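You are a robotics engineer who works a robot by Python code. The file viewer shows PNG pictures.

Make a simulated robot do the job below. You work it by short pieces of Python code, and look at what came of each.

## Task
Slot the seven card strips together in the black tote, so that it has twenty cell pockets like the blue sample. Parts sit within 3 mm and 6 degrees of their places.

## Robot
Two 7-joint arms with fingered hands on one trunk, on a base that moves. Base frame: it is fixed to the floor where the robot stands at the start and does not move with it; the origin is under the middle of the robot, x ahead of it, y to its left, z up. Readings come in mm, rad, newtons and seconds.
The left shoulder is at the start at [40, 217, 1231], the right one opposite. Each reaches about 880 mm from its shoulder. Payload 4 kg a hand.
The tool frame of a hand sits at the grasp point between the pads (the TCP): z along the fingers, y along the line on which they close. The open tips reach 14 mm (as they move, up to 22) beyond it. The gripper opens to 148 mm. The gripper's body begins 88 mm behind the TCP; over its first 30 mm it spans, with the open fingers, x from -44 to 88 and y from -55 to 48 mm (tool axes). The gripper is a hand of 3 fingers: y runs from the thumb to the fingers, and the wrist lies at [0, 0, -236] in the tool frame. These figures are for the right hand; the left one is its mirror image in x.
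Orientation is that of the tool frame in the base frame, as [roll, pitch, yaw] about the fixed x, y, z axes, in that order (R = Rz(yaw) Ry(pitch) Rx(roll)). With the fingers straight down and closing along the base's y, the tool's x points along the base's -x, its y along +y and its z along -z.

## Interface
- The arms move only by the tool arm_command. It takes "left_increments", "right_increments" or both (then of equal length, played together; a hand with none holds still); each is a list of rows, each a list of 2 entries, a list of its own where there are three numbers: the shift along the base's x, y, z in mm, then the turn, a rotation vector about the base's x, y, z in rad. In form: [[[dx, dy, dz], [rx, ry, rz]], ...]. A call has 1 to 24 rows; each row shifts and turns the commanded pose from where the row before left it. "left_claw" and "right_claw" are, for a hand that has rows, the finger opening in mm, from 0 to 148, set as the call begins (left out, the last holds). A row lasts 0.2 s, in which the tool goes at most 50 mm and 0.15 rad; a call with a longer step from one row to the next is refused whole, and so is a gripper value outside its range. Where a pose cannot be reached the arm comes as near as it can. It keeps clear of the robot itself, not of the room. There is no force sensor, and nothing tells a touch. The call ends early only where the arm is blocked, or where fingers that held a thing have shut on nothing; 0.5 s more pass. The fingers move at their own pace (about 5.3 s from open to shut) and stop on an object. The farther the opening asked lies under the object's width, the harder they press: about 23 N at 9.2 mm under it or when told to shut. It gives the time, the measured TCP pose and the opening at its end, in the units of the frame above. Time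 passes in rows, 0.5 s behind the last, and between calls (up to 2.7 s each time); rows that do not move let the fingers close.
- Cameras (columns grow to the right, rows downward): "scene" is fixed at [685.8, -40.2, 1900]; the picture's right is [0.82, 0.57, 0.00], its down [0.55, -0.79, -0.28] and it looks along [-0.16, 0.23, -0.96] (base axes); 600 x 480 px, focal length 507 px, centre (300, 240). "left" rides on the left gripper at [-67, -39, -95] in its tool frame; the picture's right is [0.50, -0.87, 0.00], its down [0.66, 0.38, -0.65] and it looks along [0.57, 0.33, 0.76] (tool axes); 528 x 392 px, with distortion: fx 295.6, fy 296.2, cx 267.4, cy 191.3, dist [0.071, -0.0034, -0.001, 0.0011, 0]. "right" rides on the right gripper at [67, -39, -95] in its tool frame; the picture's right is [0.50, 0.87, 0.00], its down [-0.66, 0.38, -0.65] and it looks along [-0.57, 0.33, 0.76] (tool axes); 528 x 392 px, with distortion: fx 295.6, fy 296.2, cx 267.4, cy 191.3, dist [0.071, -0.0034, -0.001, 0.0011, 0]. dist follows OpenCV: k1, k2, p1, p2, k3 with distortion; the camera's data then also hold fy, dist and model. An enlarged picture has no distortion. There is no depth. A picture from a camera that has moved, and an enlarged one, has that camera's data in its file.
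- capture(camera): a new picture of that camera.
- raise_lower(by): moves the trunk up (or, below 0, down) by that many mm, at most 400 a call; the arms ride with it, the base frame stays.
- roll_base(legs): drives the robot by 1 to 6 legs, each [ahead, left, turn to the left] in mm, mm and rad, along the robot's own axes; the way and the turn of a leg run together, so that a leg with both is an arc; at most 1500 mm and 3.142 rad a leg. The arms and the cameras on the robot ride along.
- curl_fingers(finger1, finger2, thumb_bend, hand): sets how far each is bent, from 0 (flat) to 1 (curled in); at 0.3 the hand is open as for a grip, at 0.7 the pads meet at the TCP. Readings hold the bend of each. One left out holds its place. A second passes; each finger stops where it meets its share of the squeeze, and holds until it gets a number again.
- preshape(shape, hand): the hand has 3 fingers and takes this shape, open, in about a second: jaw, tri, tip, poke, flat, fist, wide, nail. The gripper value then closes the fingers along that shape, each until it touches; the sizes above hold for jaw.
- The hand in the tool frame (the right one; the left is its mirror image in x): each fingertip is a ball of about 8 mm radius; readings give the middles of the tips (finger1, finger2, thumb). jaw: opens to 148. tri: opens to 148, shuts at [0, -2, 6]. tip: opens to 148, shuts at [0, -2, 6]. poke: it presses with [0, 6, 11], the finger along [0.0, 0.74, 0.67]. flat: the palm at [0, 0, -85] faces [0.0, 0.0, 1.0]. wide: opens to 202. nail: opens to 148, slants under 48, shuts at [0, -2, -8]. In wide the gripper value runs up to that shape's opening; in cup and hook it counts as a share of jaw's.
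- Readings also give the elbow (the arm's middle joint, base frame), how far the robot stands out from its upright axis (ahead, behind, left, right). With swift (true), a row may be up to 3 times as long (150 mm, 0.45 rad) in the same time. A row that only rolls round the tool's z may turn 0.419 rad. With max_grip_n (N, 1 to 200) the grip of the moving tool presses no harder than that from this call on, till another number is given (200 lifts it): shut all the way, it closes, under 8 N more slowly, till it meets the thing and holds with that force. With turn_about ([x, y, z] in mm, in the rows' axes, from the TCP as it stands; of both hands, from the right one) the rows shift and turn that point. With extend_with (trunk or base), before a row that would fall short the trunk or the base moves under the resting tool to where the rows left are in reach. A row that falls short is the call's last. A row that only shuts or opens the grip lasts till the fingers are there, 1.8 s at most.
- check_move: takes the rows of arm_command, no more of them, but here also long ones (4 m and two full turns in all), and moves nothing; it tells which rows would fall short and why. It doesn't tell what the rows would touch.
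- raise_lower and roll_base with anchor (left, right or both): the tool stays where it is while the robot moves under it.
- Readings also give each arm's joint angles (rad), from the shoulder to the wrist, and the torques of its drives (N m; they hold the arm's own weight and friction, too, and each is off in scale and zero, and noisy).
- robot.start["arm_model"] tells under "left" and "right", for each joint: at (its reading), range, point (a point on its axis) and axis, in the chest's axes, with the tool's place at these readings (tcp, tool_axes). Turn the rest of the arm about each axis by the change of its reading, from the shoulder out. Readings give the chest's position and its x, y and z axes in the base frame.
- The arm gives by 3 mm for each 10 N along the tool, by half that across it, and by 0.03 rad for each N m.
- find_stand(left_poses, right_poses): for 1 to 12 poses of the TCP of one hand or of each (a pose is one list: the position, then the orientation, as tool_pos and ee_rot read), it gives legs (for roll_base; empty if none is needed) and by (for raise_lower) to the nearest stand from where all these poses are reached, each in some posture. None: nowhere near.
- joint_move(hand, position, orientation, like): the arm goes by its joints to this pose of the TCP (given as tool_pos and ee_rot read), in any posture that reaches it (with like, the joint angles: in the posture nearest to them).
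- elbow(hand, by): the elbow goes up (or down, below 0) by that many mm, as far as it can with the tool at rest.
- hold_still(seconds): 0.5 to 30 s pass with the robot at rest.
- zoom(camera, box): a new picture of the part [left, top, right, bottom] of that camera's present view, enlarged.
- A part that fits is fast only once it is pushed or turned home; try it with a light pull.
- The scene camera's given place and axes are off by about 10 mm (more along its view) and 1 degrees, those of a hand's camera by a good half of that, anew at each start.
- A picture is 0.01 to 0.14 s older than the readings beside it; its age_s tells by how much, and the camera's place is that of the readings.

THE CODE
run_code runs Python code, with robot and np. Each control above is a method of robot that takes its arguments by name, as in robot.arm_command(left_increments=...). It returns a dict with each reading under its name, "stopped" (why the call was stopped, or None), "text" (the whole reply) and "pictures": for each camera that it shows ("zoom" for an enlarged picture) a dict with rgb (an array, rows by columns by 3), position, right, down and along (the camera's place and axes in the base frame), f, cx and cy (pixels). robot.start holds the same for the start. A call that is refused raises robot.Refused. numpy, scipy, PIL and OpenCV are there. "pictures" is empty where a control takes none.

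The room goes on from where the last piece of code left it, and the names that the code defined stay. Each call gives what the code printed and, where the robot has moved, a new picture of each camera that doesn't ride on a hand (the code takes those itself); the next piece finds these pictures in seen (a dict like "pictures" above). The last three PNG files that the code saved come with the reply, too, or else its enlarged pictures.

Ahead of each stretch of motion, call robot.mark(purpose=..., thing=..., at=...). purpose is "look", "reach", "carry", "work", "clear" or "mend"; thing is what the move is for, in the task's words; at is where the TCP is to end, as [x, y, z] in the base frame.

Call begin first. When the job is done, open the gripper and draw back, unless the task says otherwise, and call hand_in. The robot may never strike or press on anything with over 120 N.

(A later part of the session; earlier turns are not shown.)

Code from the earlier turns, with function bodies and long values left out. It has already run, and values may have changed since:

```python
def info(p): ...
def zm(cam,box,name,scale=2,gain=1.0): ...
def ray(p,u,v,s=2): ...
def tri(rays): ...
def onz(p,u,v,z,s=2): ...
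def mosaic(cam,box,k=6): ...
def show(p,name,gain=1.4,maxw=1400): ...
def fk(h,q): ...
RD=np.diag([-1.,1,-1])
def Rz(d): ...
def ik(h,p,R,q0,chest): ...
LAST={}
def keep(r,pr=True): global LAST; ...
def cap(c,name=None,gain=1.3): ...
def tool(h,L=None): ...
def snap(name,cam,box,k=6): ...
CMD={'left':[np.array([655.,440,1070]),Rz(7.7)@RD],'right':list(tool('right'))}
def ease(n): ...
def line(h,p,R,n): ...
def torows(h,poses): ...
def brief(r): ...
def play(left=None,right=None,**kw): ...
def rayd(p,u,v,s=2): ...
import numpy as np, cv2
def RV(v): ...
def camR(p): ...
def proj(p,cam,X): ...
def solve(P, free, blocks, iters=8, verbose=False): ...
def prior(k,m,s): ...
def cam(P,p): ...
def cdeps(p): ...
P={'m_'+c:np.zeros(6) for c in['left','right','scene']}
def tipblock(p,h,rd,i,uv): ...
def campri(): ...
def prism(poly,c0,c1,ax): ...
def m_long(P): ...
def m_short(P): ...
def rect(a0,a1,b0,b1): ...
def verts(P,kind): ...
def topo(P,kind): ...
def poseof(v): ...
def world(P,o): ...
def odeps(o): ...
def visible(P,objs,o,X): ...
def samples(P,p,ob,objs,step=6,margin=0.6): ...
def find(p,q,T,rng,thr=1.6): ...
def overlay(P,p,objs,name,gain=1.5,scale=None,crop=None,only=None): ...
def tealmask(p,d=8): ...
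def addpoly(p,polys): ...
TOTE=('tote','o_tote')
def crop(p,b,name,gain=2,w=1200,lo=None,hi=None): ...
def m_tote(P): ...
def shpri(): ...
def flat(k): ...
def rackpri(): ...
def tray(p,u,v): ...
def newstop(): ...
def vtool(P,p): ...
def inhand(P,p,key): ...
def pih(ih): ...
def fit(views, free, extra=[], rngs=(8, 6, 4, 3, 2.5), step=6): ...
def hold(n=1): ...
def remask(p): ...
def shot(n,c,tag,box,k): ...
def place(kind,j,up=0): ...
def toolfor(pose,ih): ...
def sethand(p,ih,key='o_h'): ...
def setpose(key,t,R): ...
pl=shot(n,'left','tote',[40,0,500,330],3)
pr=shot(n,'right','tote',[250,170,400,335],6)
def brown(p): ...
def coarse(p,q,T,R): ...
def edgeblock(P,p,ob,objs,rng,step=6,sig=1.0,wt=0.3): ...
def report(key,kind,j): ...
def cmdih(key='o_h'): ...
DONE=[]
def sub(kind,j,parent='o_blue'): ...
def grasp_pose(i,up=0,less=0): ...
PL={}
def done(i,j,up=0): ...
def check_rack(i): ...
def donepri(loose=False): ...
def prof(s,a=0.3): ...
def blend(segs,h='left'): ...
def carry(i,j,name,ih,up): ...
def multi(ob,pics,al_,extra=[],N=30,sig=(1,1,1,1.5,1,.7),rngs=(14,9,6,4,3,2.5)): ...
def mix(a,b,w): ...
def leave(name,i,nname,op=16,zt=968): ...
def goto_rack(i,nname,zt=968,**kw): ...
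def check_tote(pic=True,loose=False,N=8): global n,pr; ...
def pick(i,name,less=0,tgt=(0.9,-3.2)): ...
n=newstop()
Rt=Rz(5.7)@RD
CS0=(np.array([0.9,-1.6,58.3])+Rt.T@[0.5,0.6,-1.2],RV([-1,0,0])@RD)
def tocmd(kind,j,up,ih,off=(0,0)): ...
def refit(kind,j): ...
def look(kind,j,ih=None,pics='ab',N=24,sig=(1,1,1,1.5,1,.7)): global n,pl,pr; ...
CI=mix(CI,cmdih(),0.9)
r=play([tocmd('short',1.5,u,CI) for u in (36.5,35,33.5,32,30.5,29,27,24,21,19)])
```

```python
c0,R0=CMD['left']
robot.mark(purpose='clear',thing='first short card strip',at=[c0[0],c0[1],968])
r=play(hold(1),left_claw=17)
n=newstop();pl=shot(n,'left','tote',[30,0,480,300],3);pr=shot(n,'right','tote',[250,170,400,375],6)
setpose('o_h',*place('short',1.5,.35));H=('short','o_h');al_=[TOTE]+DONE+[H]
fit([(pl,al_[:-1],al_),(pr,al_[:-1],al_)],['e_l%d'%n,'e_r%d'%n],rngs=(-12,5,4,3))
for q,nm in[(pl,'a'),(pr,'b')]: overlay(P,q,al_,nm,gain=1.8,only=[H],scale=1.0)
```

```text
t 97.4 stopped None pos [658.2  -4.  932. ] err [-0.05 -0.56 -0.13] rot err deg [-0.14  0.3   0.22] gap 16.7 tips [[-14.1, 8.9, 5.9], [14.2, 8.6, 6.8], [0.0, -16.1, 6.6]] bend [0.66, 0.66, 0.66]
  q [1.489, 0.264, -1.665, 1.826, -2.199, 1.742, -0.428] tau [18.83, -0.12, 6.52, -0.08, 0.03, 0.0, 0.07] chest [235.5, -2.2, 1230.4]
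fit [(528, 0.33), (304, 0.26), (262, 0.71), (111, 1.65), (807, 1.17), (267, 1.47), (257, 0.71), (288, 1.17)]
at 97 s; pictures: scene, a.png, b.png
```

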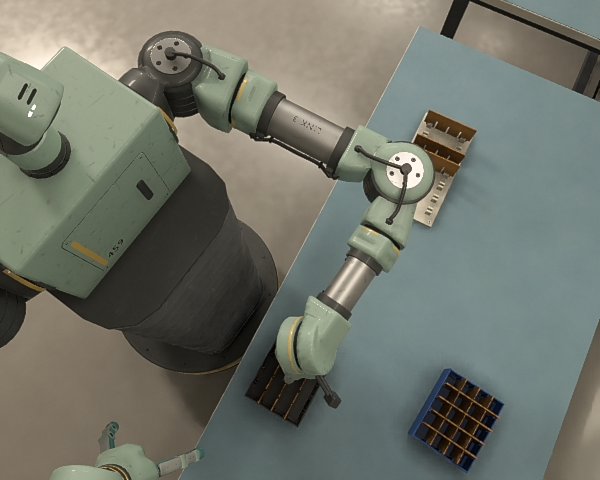

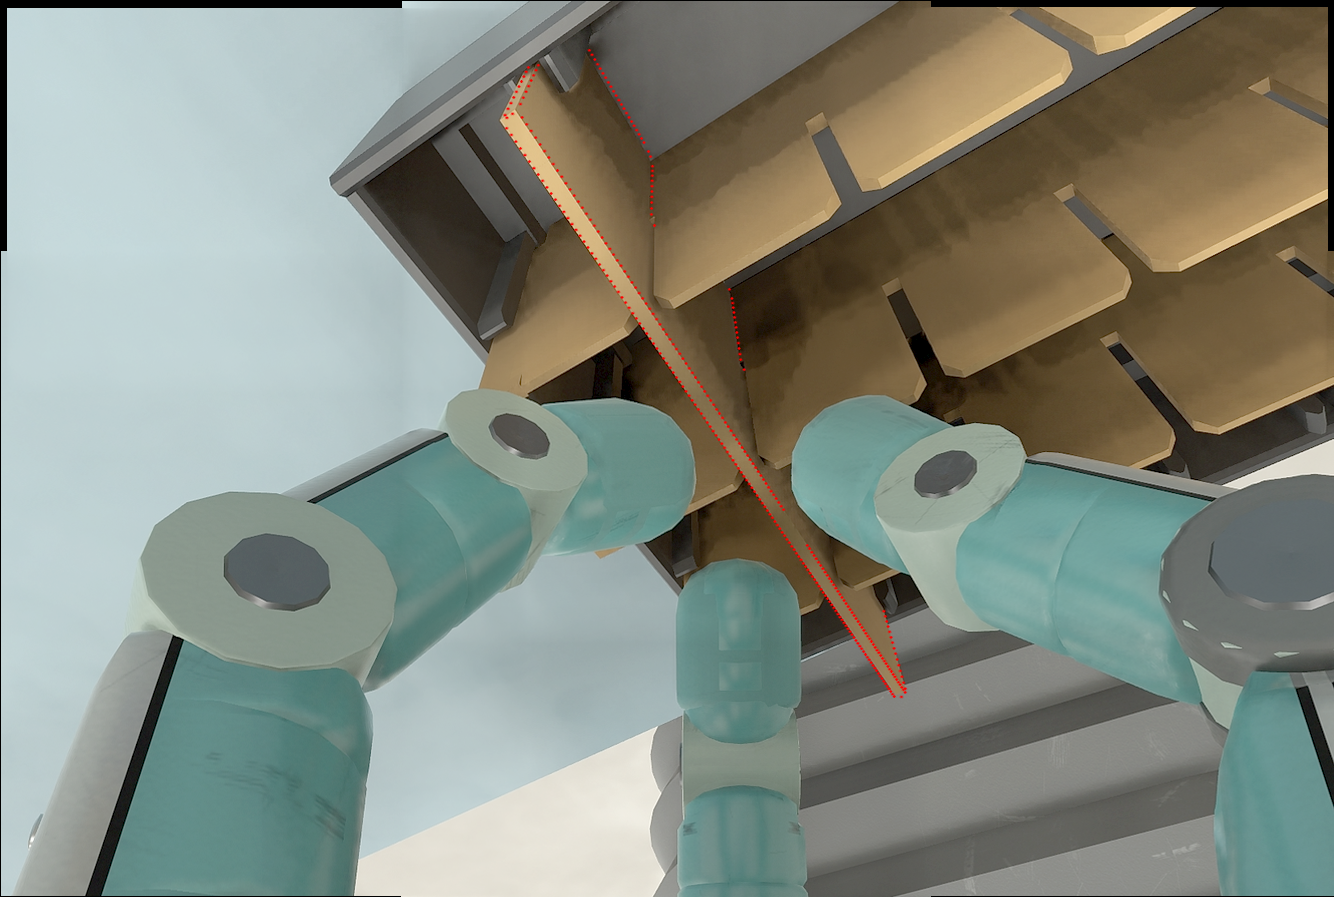

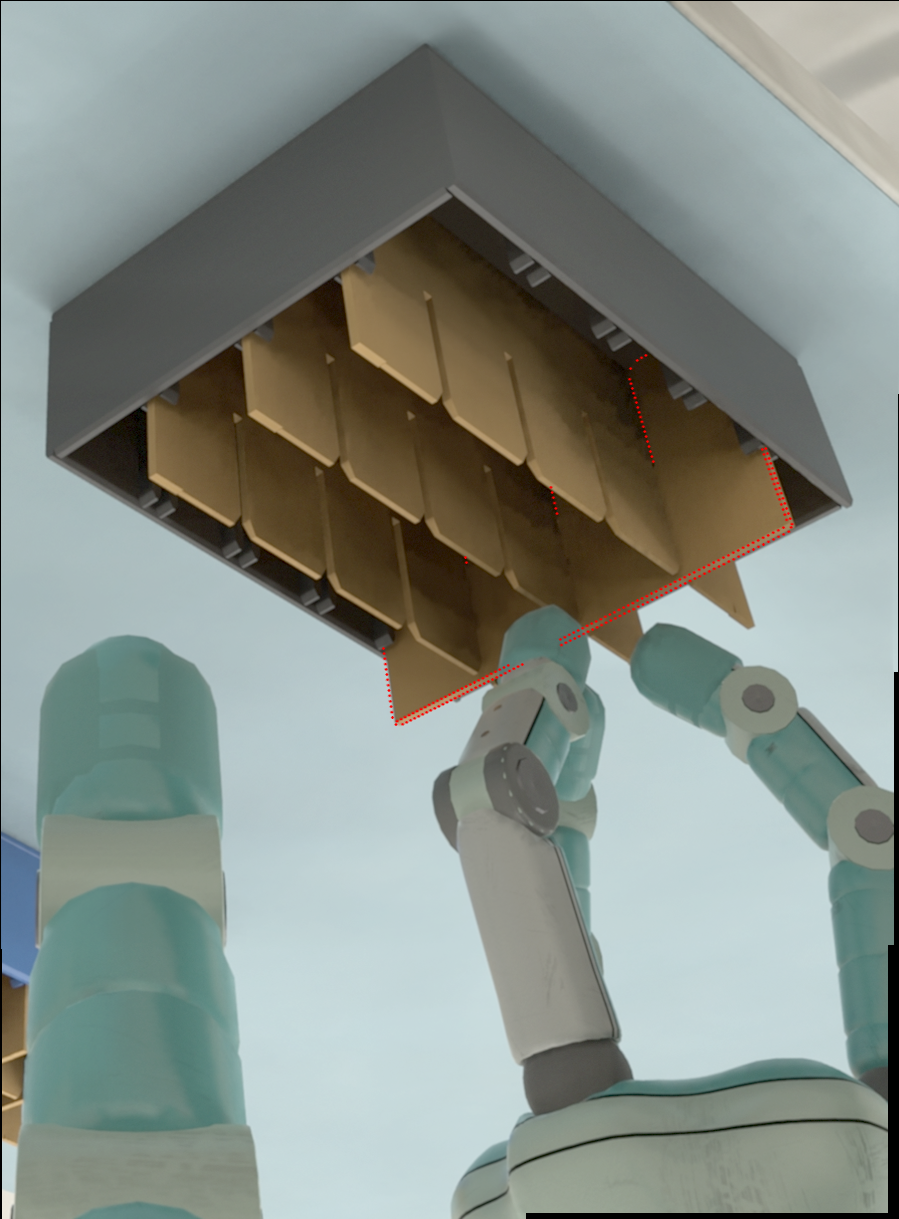

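```python
CS1=CI
goto_rack(3,'second short card strip')
done(0,1.5);check_tote(loose=True);check_rack(3)
```

```text
t 103.5 stopped None pos [655.3 500.2 948.1] err [ 0.93 -0.31  0.49] rot err deg [-0.12 -0.11 -0.06] gap 16.2 tips [[-14.1, 8.9, 5.9], [14.2, 8.6, 6.8], [0.0, -16.1, 6.6]] bend [0.66, 0.66, 0.66]
  q [1.642, 1.347, -1.803, 1.67, -2.049, 1.665, -1.616] tau [10.6, -0.78, 6.62, -0.38, 0.0, -0.06, 0.04] chest [232.8, -0.1, 1230.4]
fit [(1439, 0.14)]
fit [(890, 0.17)]
tote [662.09 -47.66 851.21  -0.     0.     5.76]
d_1 scores [2419, 2414, 2414, 2414, 2414, 2398, 2398, 2398] spread [0.01 0.   0.   0.01 0.   0.  ]
d_1 vs place (along, across, up): shoulders [0.03 0.36 0.08] [0.03 0.55 0.23] top [-0.03  0.4   0.16] bottom [0.04 0.46 0.16] rot [ 0.06 -0.06  0.08]
d_2 scores [2321, 2317, 2317, 2317, 2316, 2316, 2311, 2305] spread [0.02 0.01 0.   0.02 0.   0.  ]
d_2 vs place (along, across, up): shoulders [ 0.3  -0.42  0.29] [ 0.3  -0.33  0.3 ] top [ 0.3  -0.08  0.3 ] bottom [ 0.3  -0.41  0.3 ] rot [-0.31 -0.    0.04]
d_5 scores [2367, 2367, 2367, 2367, 2367, 2367, 2367, 2363] spread [0. 0. 0. 0. 0. 0.]
d_5 vs place (along, across, up): shoulders [-0.12  0.4   0.2 ] [-0.12  0.42  0.27] top [-0.15  0.33  0.24] bottom [-0.12  0.42  0.24] rot [ 0.09 -0.03  0.01]
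d_0 scores [2100, 2100, 2100, 2100, 2100, 2100, 2100, 2100] spread [0. 0. 0. 0. 0. 0.]
d_0 vs place (along, across, up): shoulders [ 0.06 -0.24  0.35] [0.06 0.33 0.33] top [ 0.07 -0.03  0.34] bottom [0.06 0.06 0.34] rot [0.08 0.01 0.29]
fit [(240, 0.16), (154, 0.18), (202, 0.17)]
fit [(241, 0.15), (190, 0.11)]
strip change [-0.01 -0.    0.   -0.01  0.   -0.  ] tcp-cmd [ 1.33  1.46 -1.07] ref [ 0.53  0.99 -0.89]
in hand: top centre [ 1.94 -3.46 26.47] bottom centre [ 2.09 -3.32 87.97] rot [-0.13  0.13  0.01]
at 104 s; pictures: scene, b.png, c.png, a.png
```

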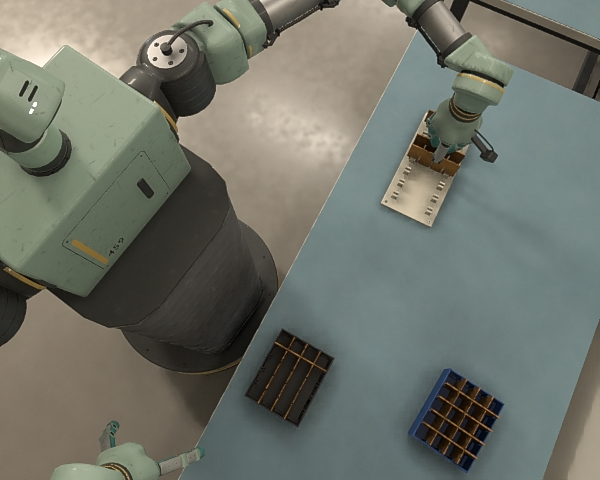

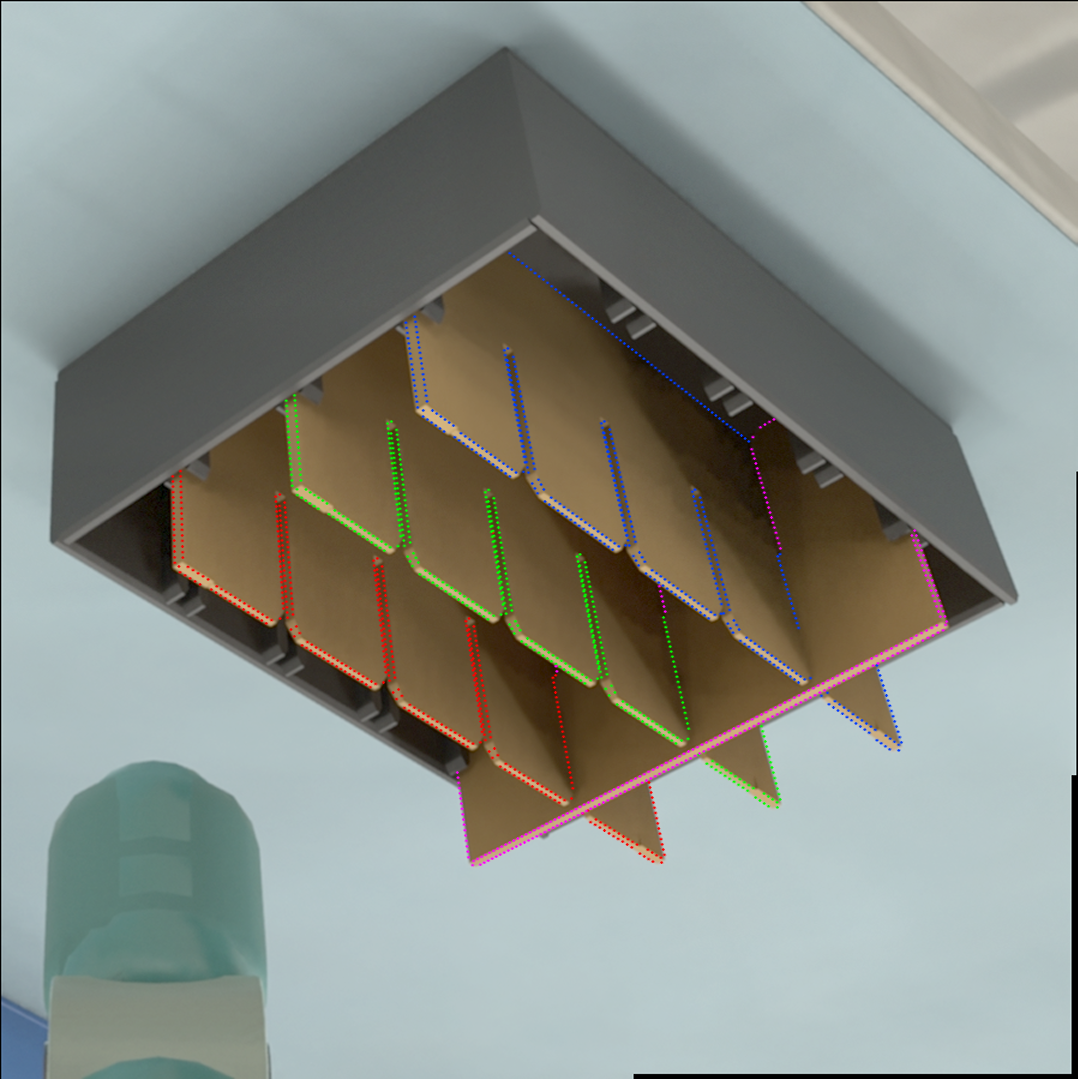

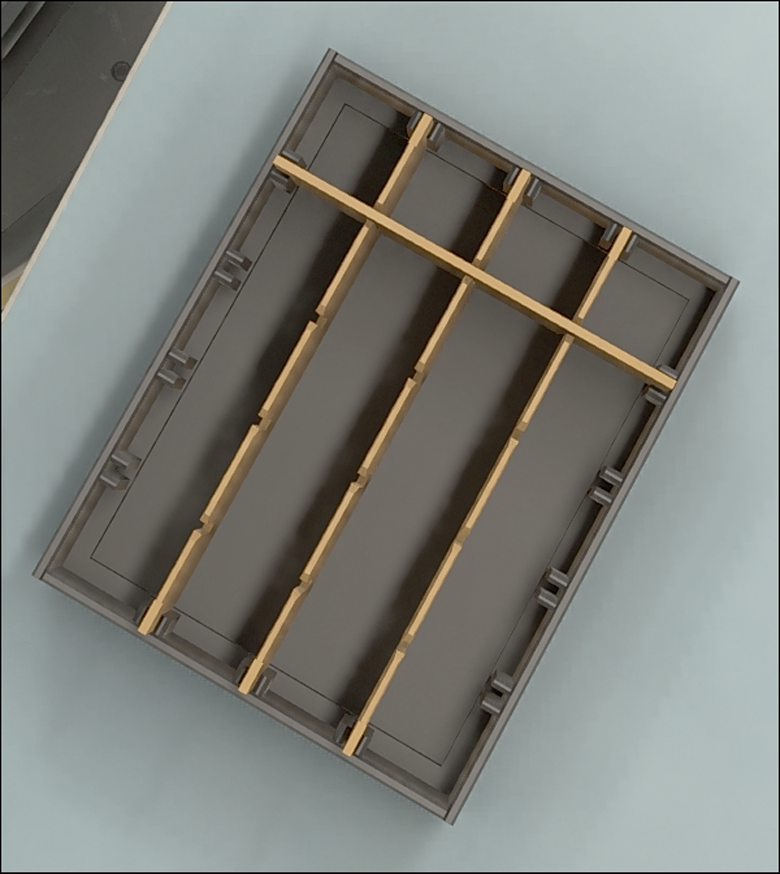

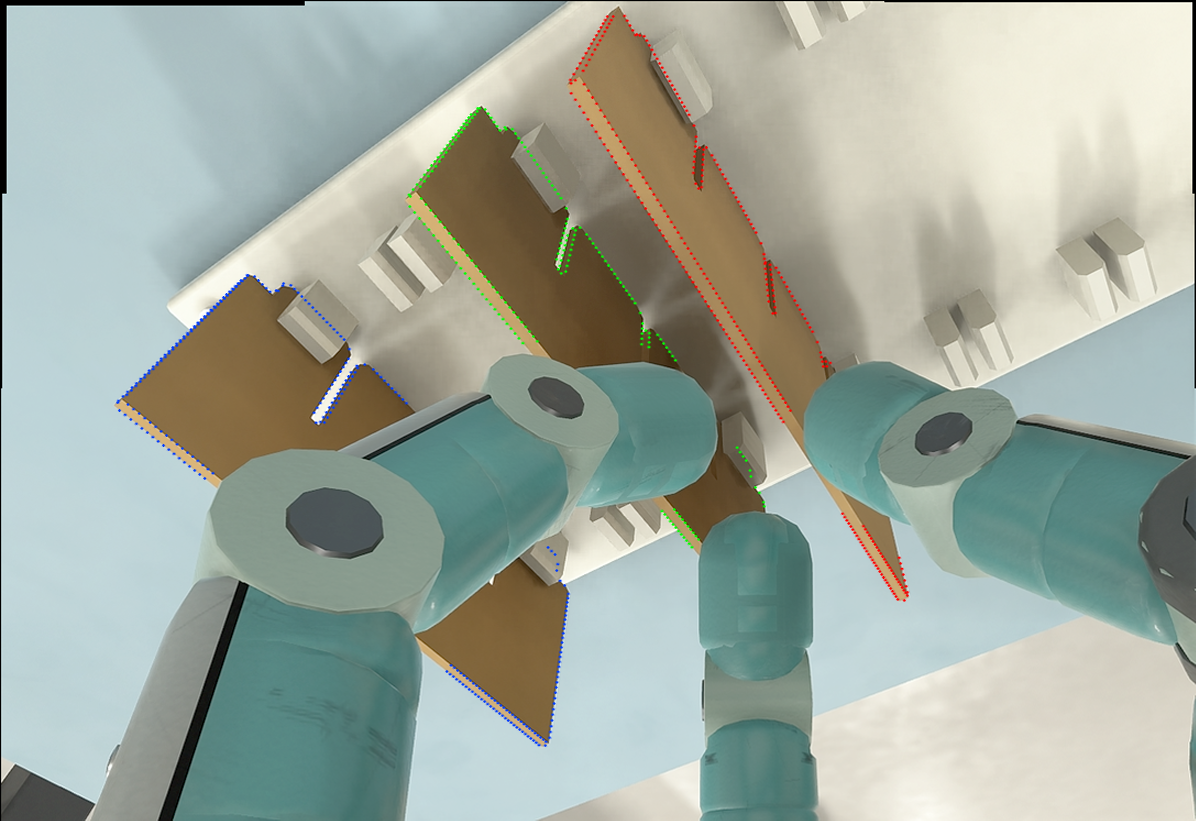

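```python
r=pick(3,'second short card strip',less=2.5)
if r['stopped'] is None:
    CI=mix(CS0,CS1,0.6)
    r=carry(3,0.5,'second short card strip',CI,69)
    look('short',0.5,CI,N=30)
```

```text
t 105.1 stopped None pos [653.7 498.2 919.3] err [ 0.05 -1.25 -0.82] rot err deg [-0.12 -0.11 -0.06] gap 16.2 tips [[-14.1, 8.9, 5.9], [14.2, 8.6, 6.8], [0.0, -16.1, 6.6]] bend [0.66, 0.66, 0.66]
  q [1.571, 1.339, -1.808, 1.662, -2.032, 1.573, -1.576] tau [10.81, 0.47, 6.11, -0.85, 0.08, -0.1, 0.07] chest [232.8, -0.1, 1230.4]
t 106.7 stopped None pos [653.6 498.2 919.4] err [-0.05 -1.25 -0.72] rot err deg [-0.12 -0.11 -0.06] gap 0.1 tips [[-5.1, 4.6, 6.0], [5.6, 5.0, 4.9], [-0.6, -7.7, 6.0]] bend [0.7, 0.7, 0.7]
  q [1.571, 1.339, -1.808, 1.662, -2.03, 1.571, -1.576] tau [11.19, 0.02, 6.35, -0.95, -0.07, 0.04, 0.04] chest [232.8, -0.2, 1230.4]
t 112.6 stopped None pos [663.1 -32.6 980.9] err [ 2.14 -1.17 -1.17] rot err deg [-0.4   0.14  0.14] gap 0.2 tips [[-5.1, 4.6, 6.0], [6.0, 3.7, 4.8], [-0.6, -7.7, 6.0]] bend [0.7, 0.7, 0.7]
  q [1.567, 0.194, -1.606, 1.78, -2.149, 1.819, -0.449] tau [18.68, 0.48, 6.48, 0.19, -0.1, -0.1, 0.08] chest [234.9, -2.5, 1230.0]
fit [(810, 0.23), (226, 0.5), (254, 0.5), (236, 0.53), (122, 0.07), (760, 0.18), (211, 0.56), (214, 0.44), (248, 0.41), (61, 0.37)]
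o_h scores [3591, 3588, 3588, 3587, 3585, 3585, 3584, 3583] spread [0. 0. 0. 0. 0. 0.]
fit [(813, 0.24), (223, 0.28), (333, 0.23), (241, 0.29), (120, 0.05), (373, 0.22), (757, 0.15), (207, 0.52), (206, 0.58), (248, 0.51), (59, 0.29), (403, 0.27)]
d_1 vs place (along, across, up): shoulders [0.25 0.25 0.35] [0.25 0.42 0.35] top [0.25 0.35 0.35] bottom [0.25 0.33 0.35] rot [-0.01  0.    0.07]
d_2 vs place (along, across, up): shoulders [0.23 0.34 0.35] [0.23 0.47 0.34] top [ 0.23 -0.03  0.35] bottom [0.23 0.47 0.35] rot [0.46 0.01 0.05]
d_5 vs place (along, across, up): shoulders [ 0.28 -0.15  0.36] [0.28 0.09 0.34] top [0.28 0.31 0.35] bottom [ 0.28 -0.08  0.35] rot [-0.37  0.01  0.1 ]
d_0 vs place (along, across, up): shoulders [ 0.17 -0.23  0.35] [0.17 0.3  0.35] top [ 0.17 -0.07  0.35] bottom [0.17 0.05 0.35] rot [ 0.11 -0.    0.27]
o_h vs place (along, across, up): shoulders [ 0.09 -0.65 68.4 ] [ 0.04  0.68 65.3 ] top [ 1.55  0.7  66.82] bottom [-0.16 -0.09 66.85] rot [-0.73  1.59  0.7 ]
in hand: top centre [ 0.29 -2.35 -1.98] bottom centre [ 1.22 -1.31 59.51] rot [-0.97  0.86 -0.63]
cam dev [array([-0.81,  0.18,  0.94,  0.02, -0.01,  0.02]), array([ 0.15, -0.07,  1.02, -0.03,  0.05,  0.  ])] tcp-cmd [ 1.23  0.85 -2.29] tips over long strips 50.07917613307302
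at 113 s; pictures: scene, a.png, b.png
```

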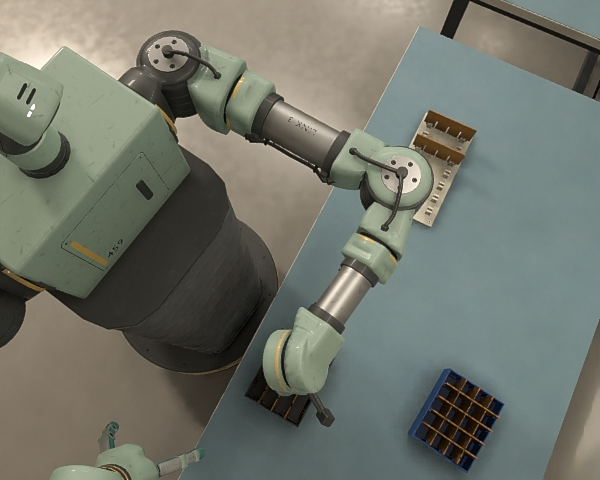

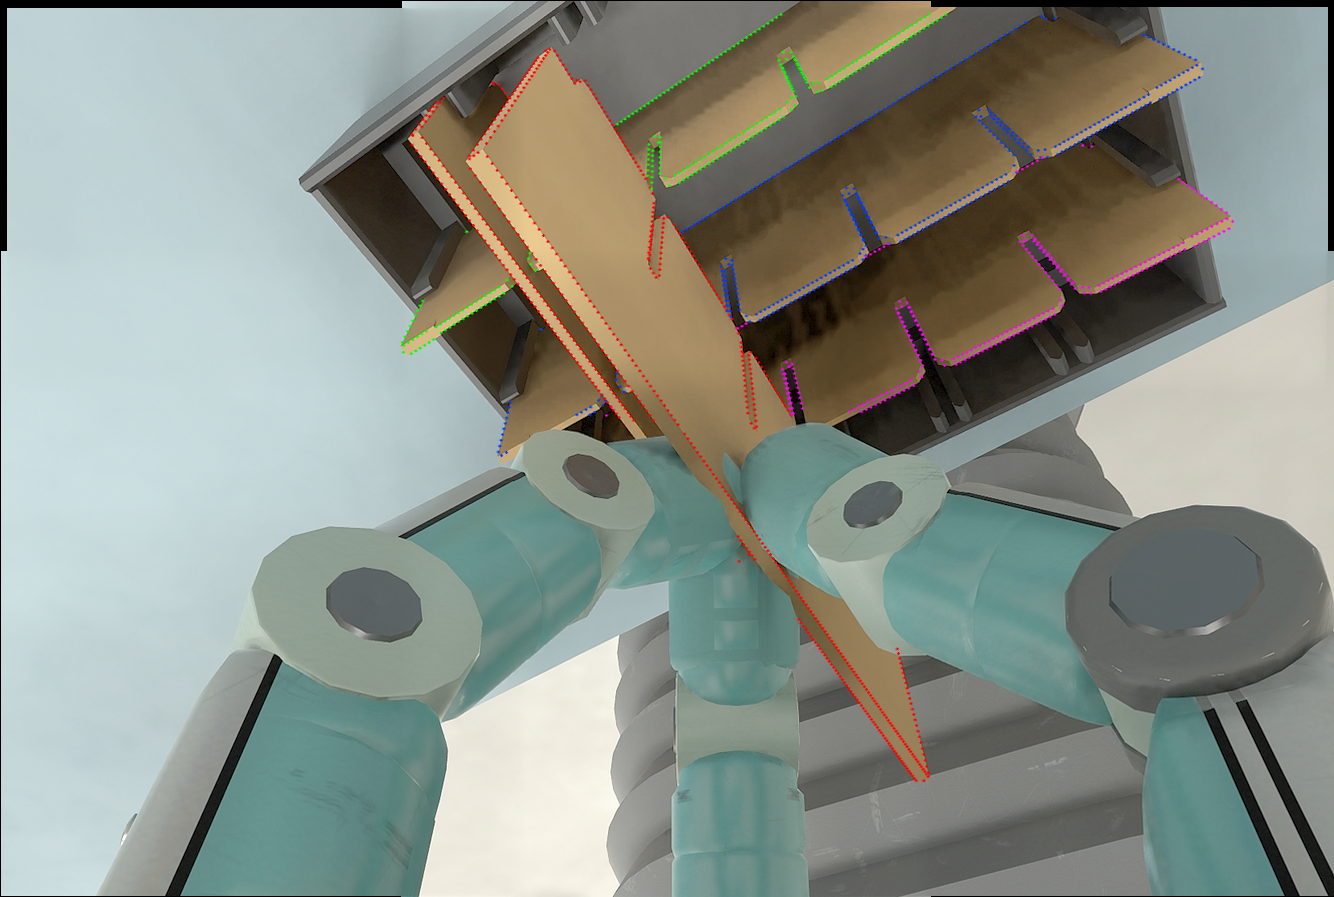

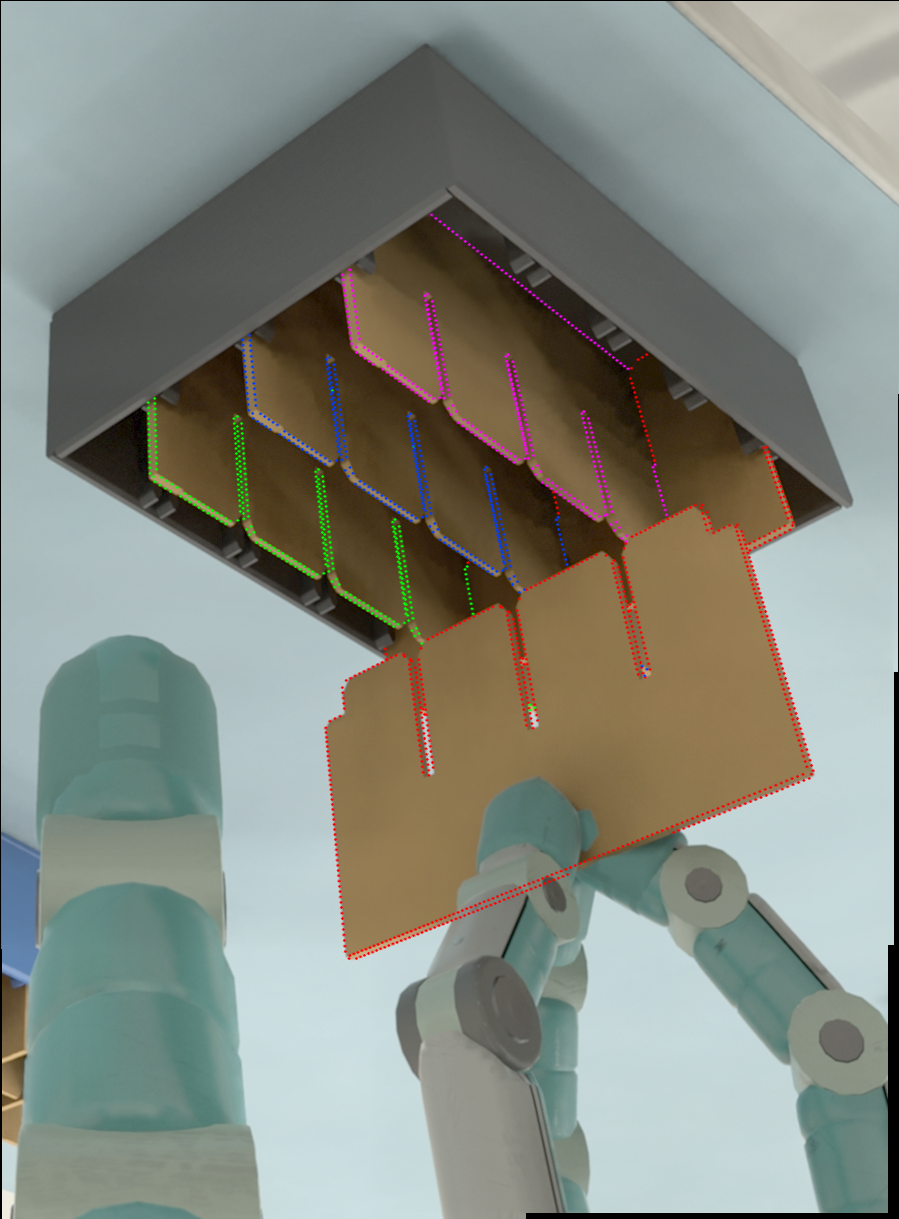

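```python
def stage1(j):
    global CI
    b=vtool(P,pl)[0]-CMD['left'][0];dy=0.7*(b[1]-0.35)
    CI=mix(CI,cmdih(),0.95);CI=(CI[0]+CMD['left'][1].T@[0,-dy,0],CI[1])
    u0=P['o_h'][2]-place('short',j)[0][2]
    play([tocmd('short',j,u,CI) for u in (u0-1,(u0-1+62)/2,62,59.5,56,51,45,40,37.5)])
    look('short',j,CI,N=10,sig=(.5,.5,.5,.5,.4,.3))
def stage2(j,end=18):
    global CI
    CI=mix(CI,cmdih(),0.9)
    play([tocmd('short',j,u,CI) for u in (36.5,35,33.5,32,30.5,28.5,25.5,22,end+1.3,end)])
    look('short',j,CI,N=10,sig=(.5,.5,1,.5,.4,.3),pics='b')
stage1(0.5)
```

```text
t 114.8 stopped None pos [658.9 -30.9 951.6] err [-0.68  0.98 -1.03] rot err deg [-0.18  0.18  0.11] gap 0.2 tips [[-5.1, 4.6, 6.0], [6.0, 3.7, 4.8], [-0.6, -7.7, 6.0]] bend [0.7, 0.7, 0.7]
  q [1.531, 0.18, -1.651, 1.791, -2.204, 1.787, -0.415] tau [18.75, 0.33, 6.15, -0.11, -0.04, -0.07, 0.07] chest [234.9, -2.6, 1230.0]
fit [(882, 0.79), (206, 2.4), (347, 0.88), (226, 1.37), (102, 0.43), (701, 0.21), (212, 2.41), (177, 2.52), (163, 2.41), (39, 0.4)]
o_h scores [2753, 2741, 2740, 2738, 2738, 2734, 2734, 2725] spread [0.01 0.   0.03 0.01 0.07 0.02]
fit [(887, 0.25), (288, 0.3), (352, 0.23), (233, 0.3), (109, 0.06), (354, 0.23), (729, 0.18), (222, 0.62), (195, 0.53), (230, 0.46), (39, 0.28), (285, 0.33)]
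d_1 vs place (along, across, up): shoulders [0.24 0.15 0.35] [0.24 0.27 0.35] top [ 0.24 -0.73  0.34] bottom [0.24 0.35 0.35] rot [1.01 0.   0.05]
d_2 vs place (along, across, up): shoulders [0.22 0.25 0.35] [0.22 0.4  0.34] top [ 0.23 -0.89  0.33] bottom [0.22 0.51 0.35] rot [1.3  0.01 0.06]
d_5 vs place (along, across, up): shoulders [ 0.29 -0.25  0.35] [ 0.29 -0.15  0.34] top [ 0.3  -0.83  0.34] bottom [ 0.29 -0.11  0.35] rot [0.68 0.01 0.04]
d_0 vs place (along, across, up): shoulders [ 0.17 -0.23  0.35] [0.17 0.32 0.35] top [ 0.17 -0.09  0.35] bottom [0.17 0.07 0.35] rot [ 0.14 -0.    0.28]
o_h vs place (along, across, up): shoulders [-0.85  0.95 38.66] [-0.85  1.03 39.14] top [-1.08  0.64 38.9 ] bottom [-0.81  1.04 38.9 ] rot [ 0.37 -0.25  0.04]
in hand: top centre [ 0.31 -2.4  -2.15] bottom centre [ 0.82 -1.21 59.33] rot [-1.12  0.47 -0.62]
cam dev [array([-0.01, -0.48,  1.34, -0.06,  0.01, -0.04]), array([ 0.27,  0.07,  0.95, -0.02,  0.05,  0.01])] tcp-cmd [ 0.09  1.07 -0.91] tips over long strips 22.223433254295514
at 115 s; pictures: scene, a.png, b.png
```

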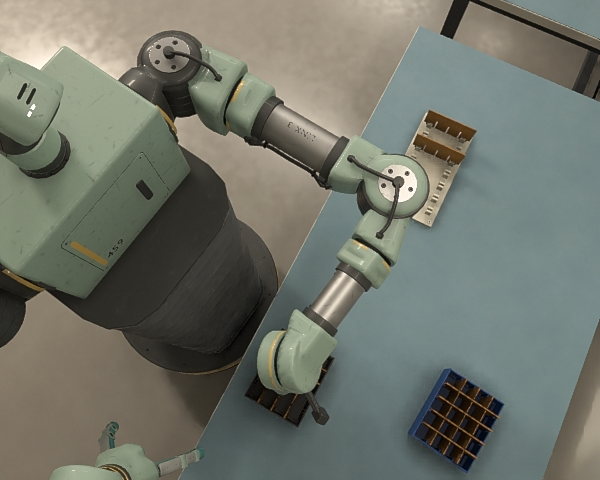

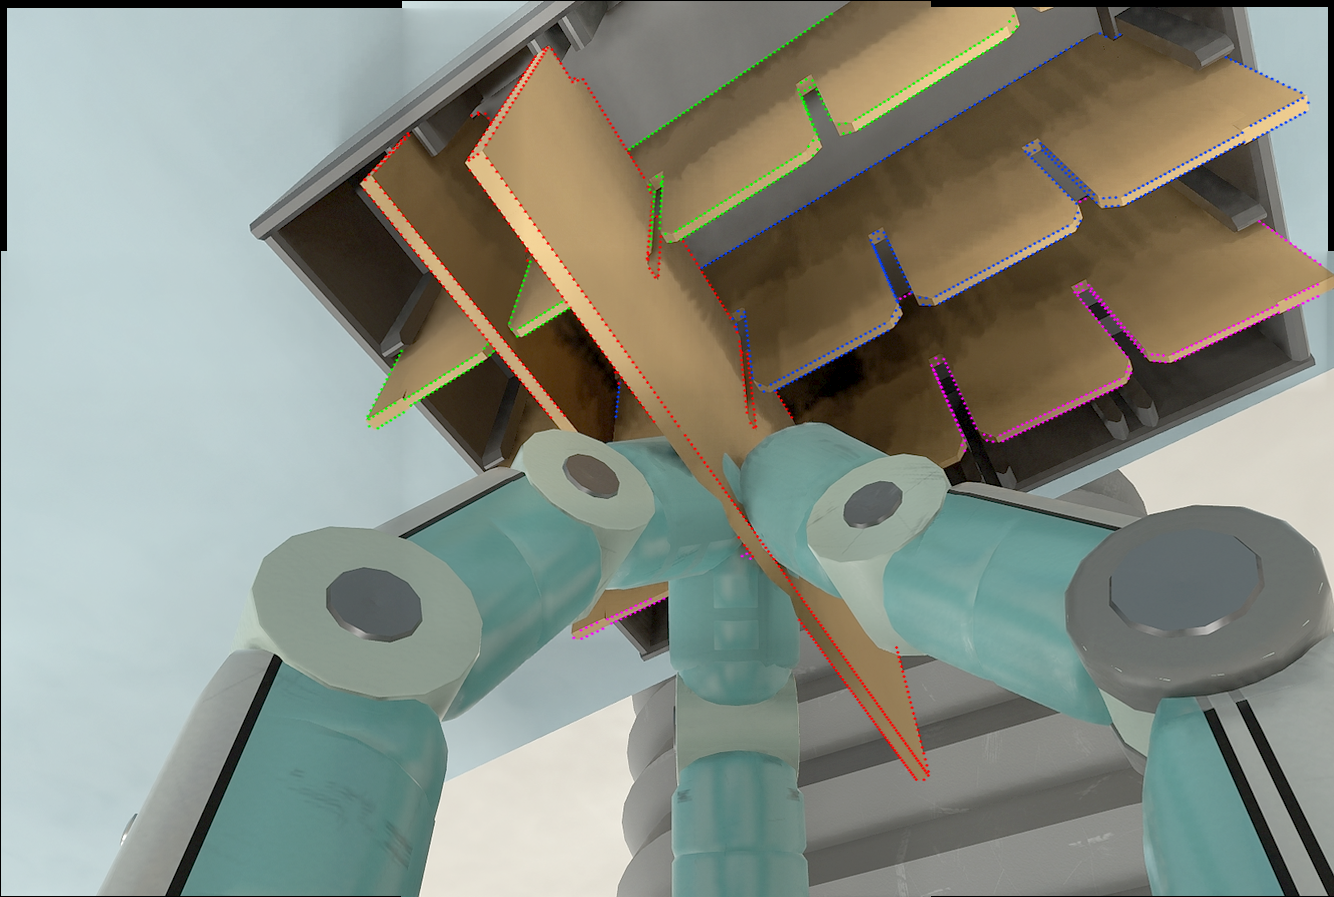

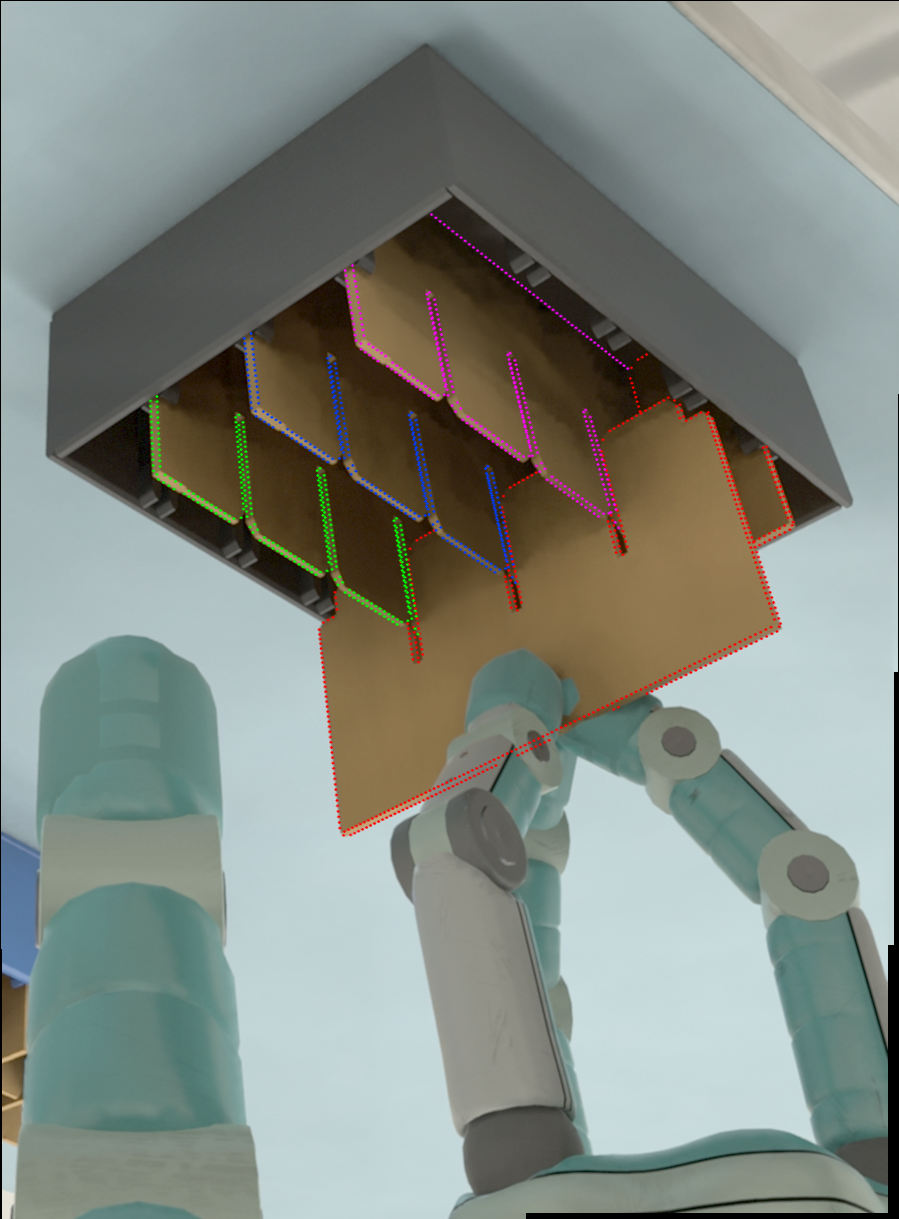

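```python
stage2(0.5,18.3)
```

```text
t 117.0 stopped None pos [661.4 -30.9 932.6] err [0.8  1.46 0.43] rot err deg [0.11 0.04 0.32] gap 0.2 tips [[-5.1, 4.6, 6.0], [6.0, 3.7, 4.8], [-0.6, -7.7, 6.0]] bend [0.7, 0.7, 0.7]
  q [1.496, 0.178, -1.674, 1.775, -2.229, 1.756, -0.41] tau [18.69, 0.56, 5.83, 0.19, -0.17, -0.05, 0.06] chest [234.8, -2.6, 1230.0]
fit [(748, 0.53), (265, 0.68), (257, 0.82), (137, 1.06), (43, 0.83), (700, 0.24), (231, 1.3), (199, 1.53), (227, 1.34), (74, 0.41)]
o_h scores [2063, 2058, 2051, 2048, 2046, 2032, 2026, 2020] spread [0.06 0.08 0.68 0.13 0.11 0.02]
fit [(704, 0.44), (254, 0.14), (256, 0.36), (145, 0.26), (119, 0.58), (311, 0.19), (701, 0.23), (229, 1.48), (200, 1.21), (239, 0.48), (73, 0.82), (154, 0.39)]
d_1 vs place (along, across, up): shoulders [0.19 0.41 0.35] [0.19 0.33 0.35] top [ 0.19 -0.6   0.34] bottom [0.19 0.51 0.35] rot [ 1.03 -0.   -0.03]
d_2 vs place (along, across, up): shoulders [0.07 0.71 0.34] [0.07 0.7  0.36] top [ 0.06 -0.19  0.34] bottom [0.07 0.84 0.35] rot [ 0.96 -0.01 -0.  ]
d_5 vs place (along, across, up): shoulders [ 0.03 -0.    0.34] [ 0.03 -0.19  0.36] top [0.03 0.22 0.35] bottom [ 0.03 -0.15  0.35] rot [-0.34 -0.   -0.08]
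d_0 vs place (along, across, up): shoulders [0.23 0.22 0.35] [ 0.23 -0.49  0.35] top [ 0.23 -0.71  0.35] bottom [ 0.23 -0.05  0.35] rot [ 0.61 -0.   -0.37]
o_h vs place (along, across, up): shoulders [ 0.27  0.23 17.21] [ 0.27  0.11 16.68] top [ 0.52  0.54 16.94] bottom [ 0.23  0.11 16.94] rot [-0.39  0.27 -0.06]
in hand: top centre [ 0.3  -2.3  -2.03] bottom centre [ 1.36 -1.79 59.45] rot [-0.49  0.98 -0.58]
cam dev [array([ 0.05,  0.54, -0.21, -0.08, -0.  , -0.11]), array([-0.07,  0.18,  0.6 , -0.  ,  0.01, -0.02])] tcp-cmd [ 0.68  1.5  -2.28] tips over long strips 0.37000640778751404
at 117 s; pictures: scene, b.png
```

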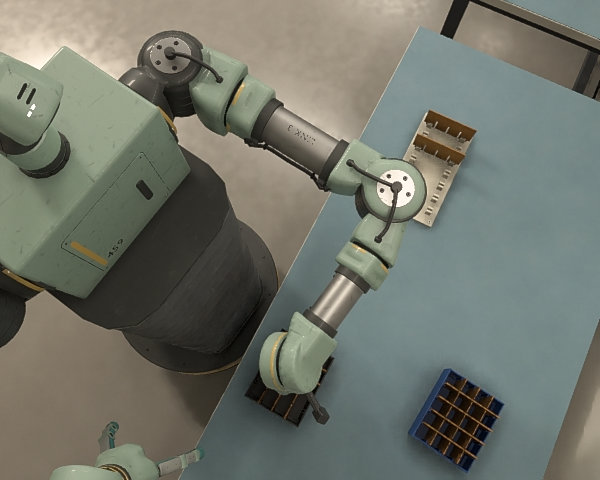

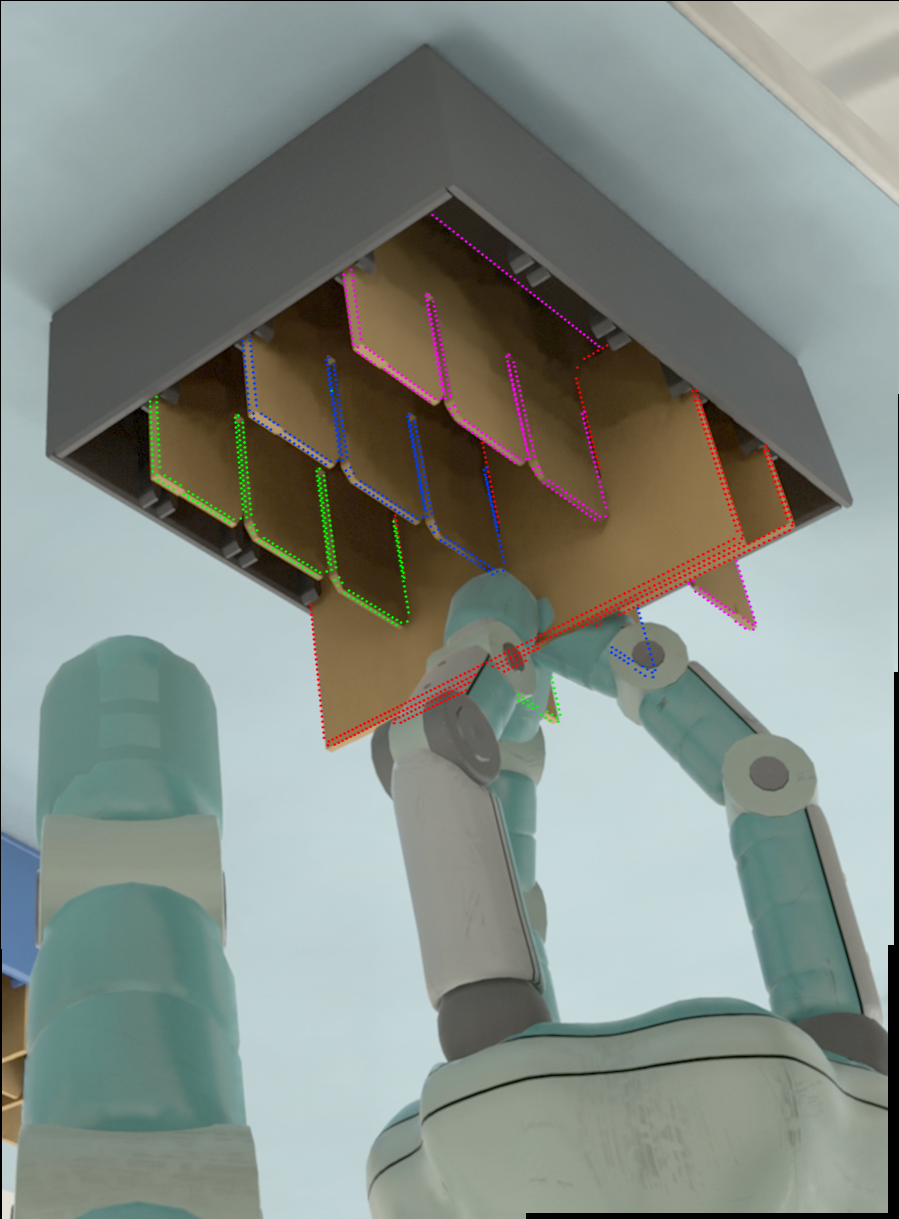

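```python
def release(name,j):
    global n,pl,pr
    c0,R0=CMD['left']
    robot.mark(purpose='clear',thing=name,at=[c0[0],c0[1],968])
    play(hold(1),left_claw=17)
    n=newstop();pl=shot(n,'left','tote',[30,0,480,300],2.5);pr=shot(n,'right','tote',[250,170,400,335],6)
    setpose('o_h',*place('short',j,.35));H=('short','o_h');al_=[TOTE]+DONE+[H]
    fit([(pl,al_[:-1],al_),(pr,[TOTE],al_)],['e_l%d'%n,'e_r%d'%n],rngs=(-12,5,4,3))
    for q,nm in[(pl,'a'),(pr,'b')]: overlay(P,q,al_,nm,gain=1.8,only=[H],scale=1.0)
release('second short card strip',0.5)
```

```text
t 118.4 stopped None pos [661.  -32.3 931.6] err [ 0.4   0.06 -0.57] rot err deg [0.11 0.04 0.32] gap 16.2 tips [[-14.1, 8.6, 6.3], [13.5, 8.9, 5.9], [0.5, -15.8, 6.4]] bend [0.66, 0.66, 0.66]
  q [1.494, 0.176, -1.676, 1.775, -2.231, 1.756, -0.408] tau [18.56, -0.16, 6.52, -0.1, -0.03, 0.01, 0.04] chest [234.9, -2.6, 1230.0]
fit [(583, 0.49), (252, 3.22), (280, 0.54), (134, 0.67), (74, 2.16), (698, 0.15)]
at 118 s; pictures: scene, a.png, b.png
```

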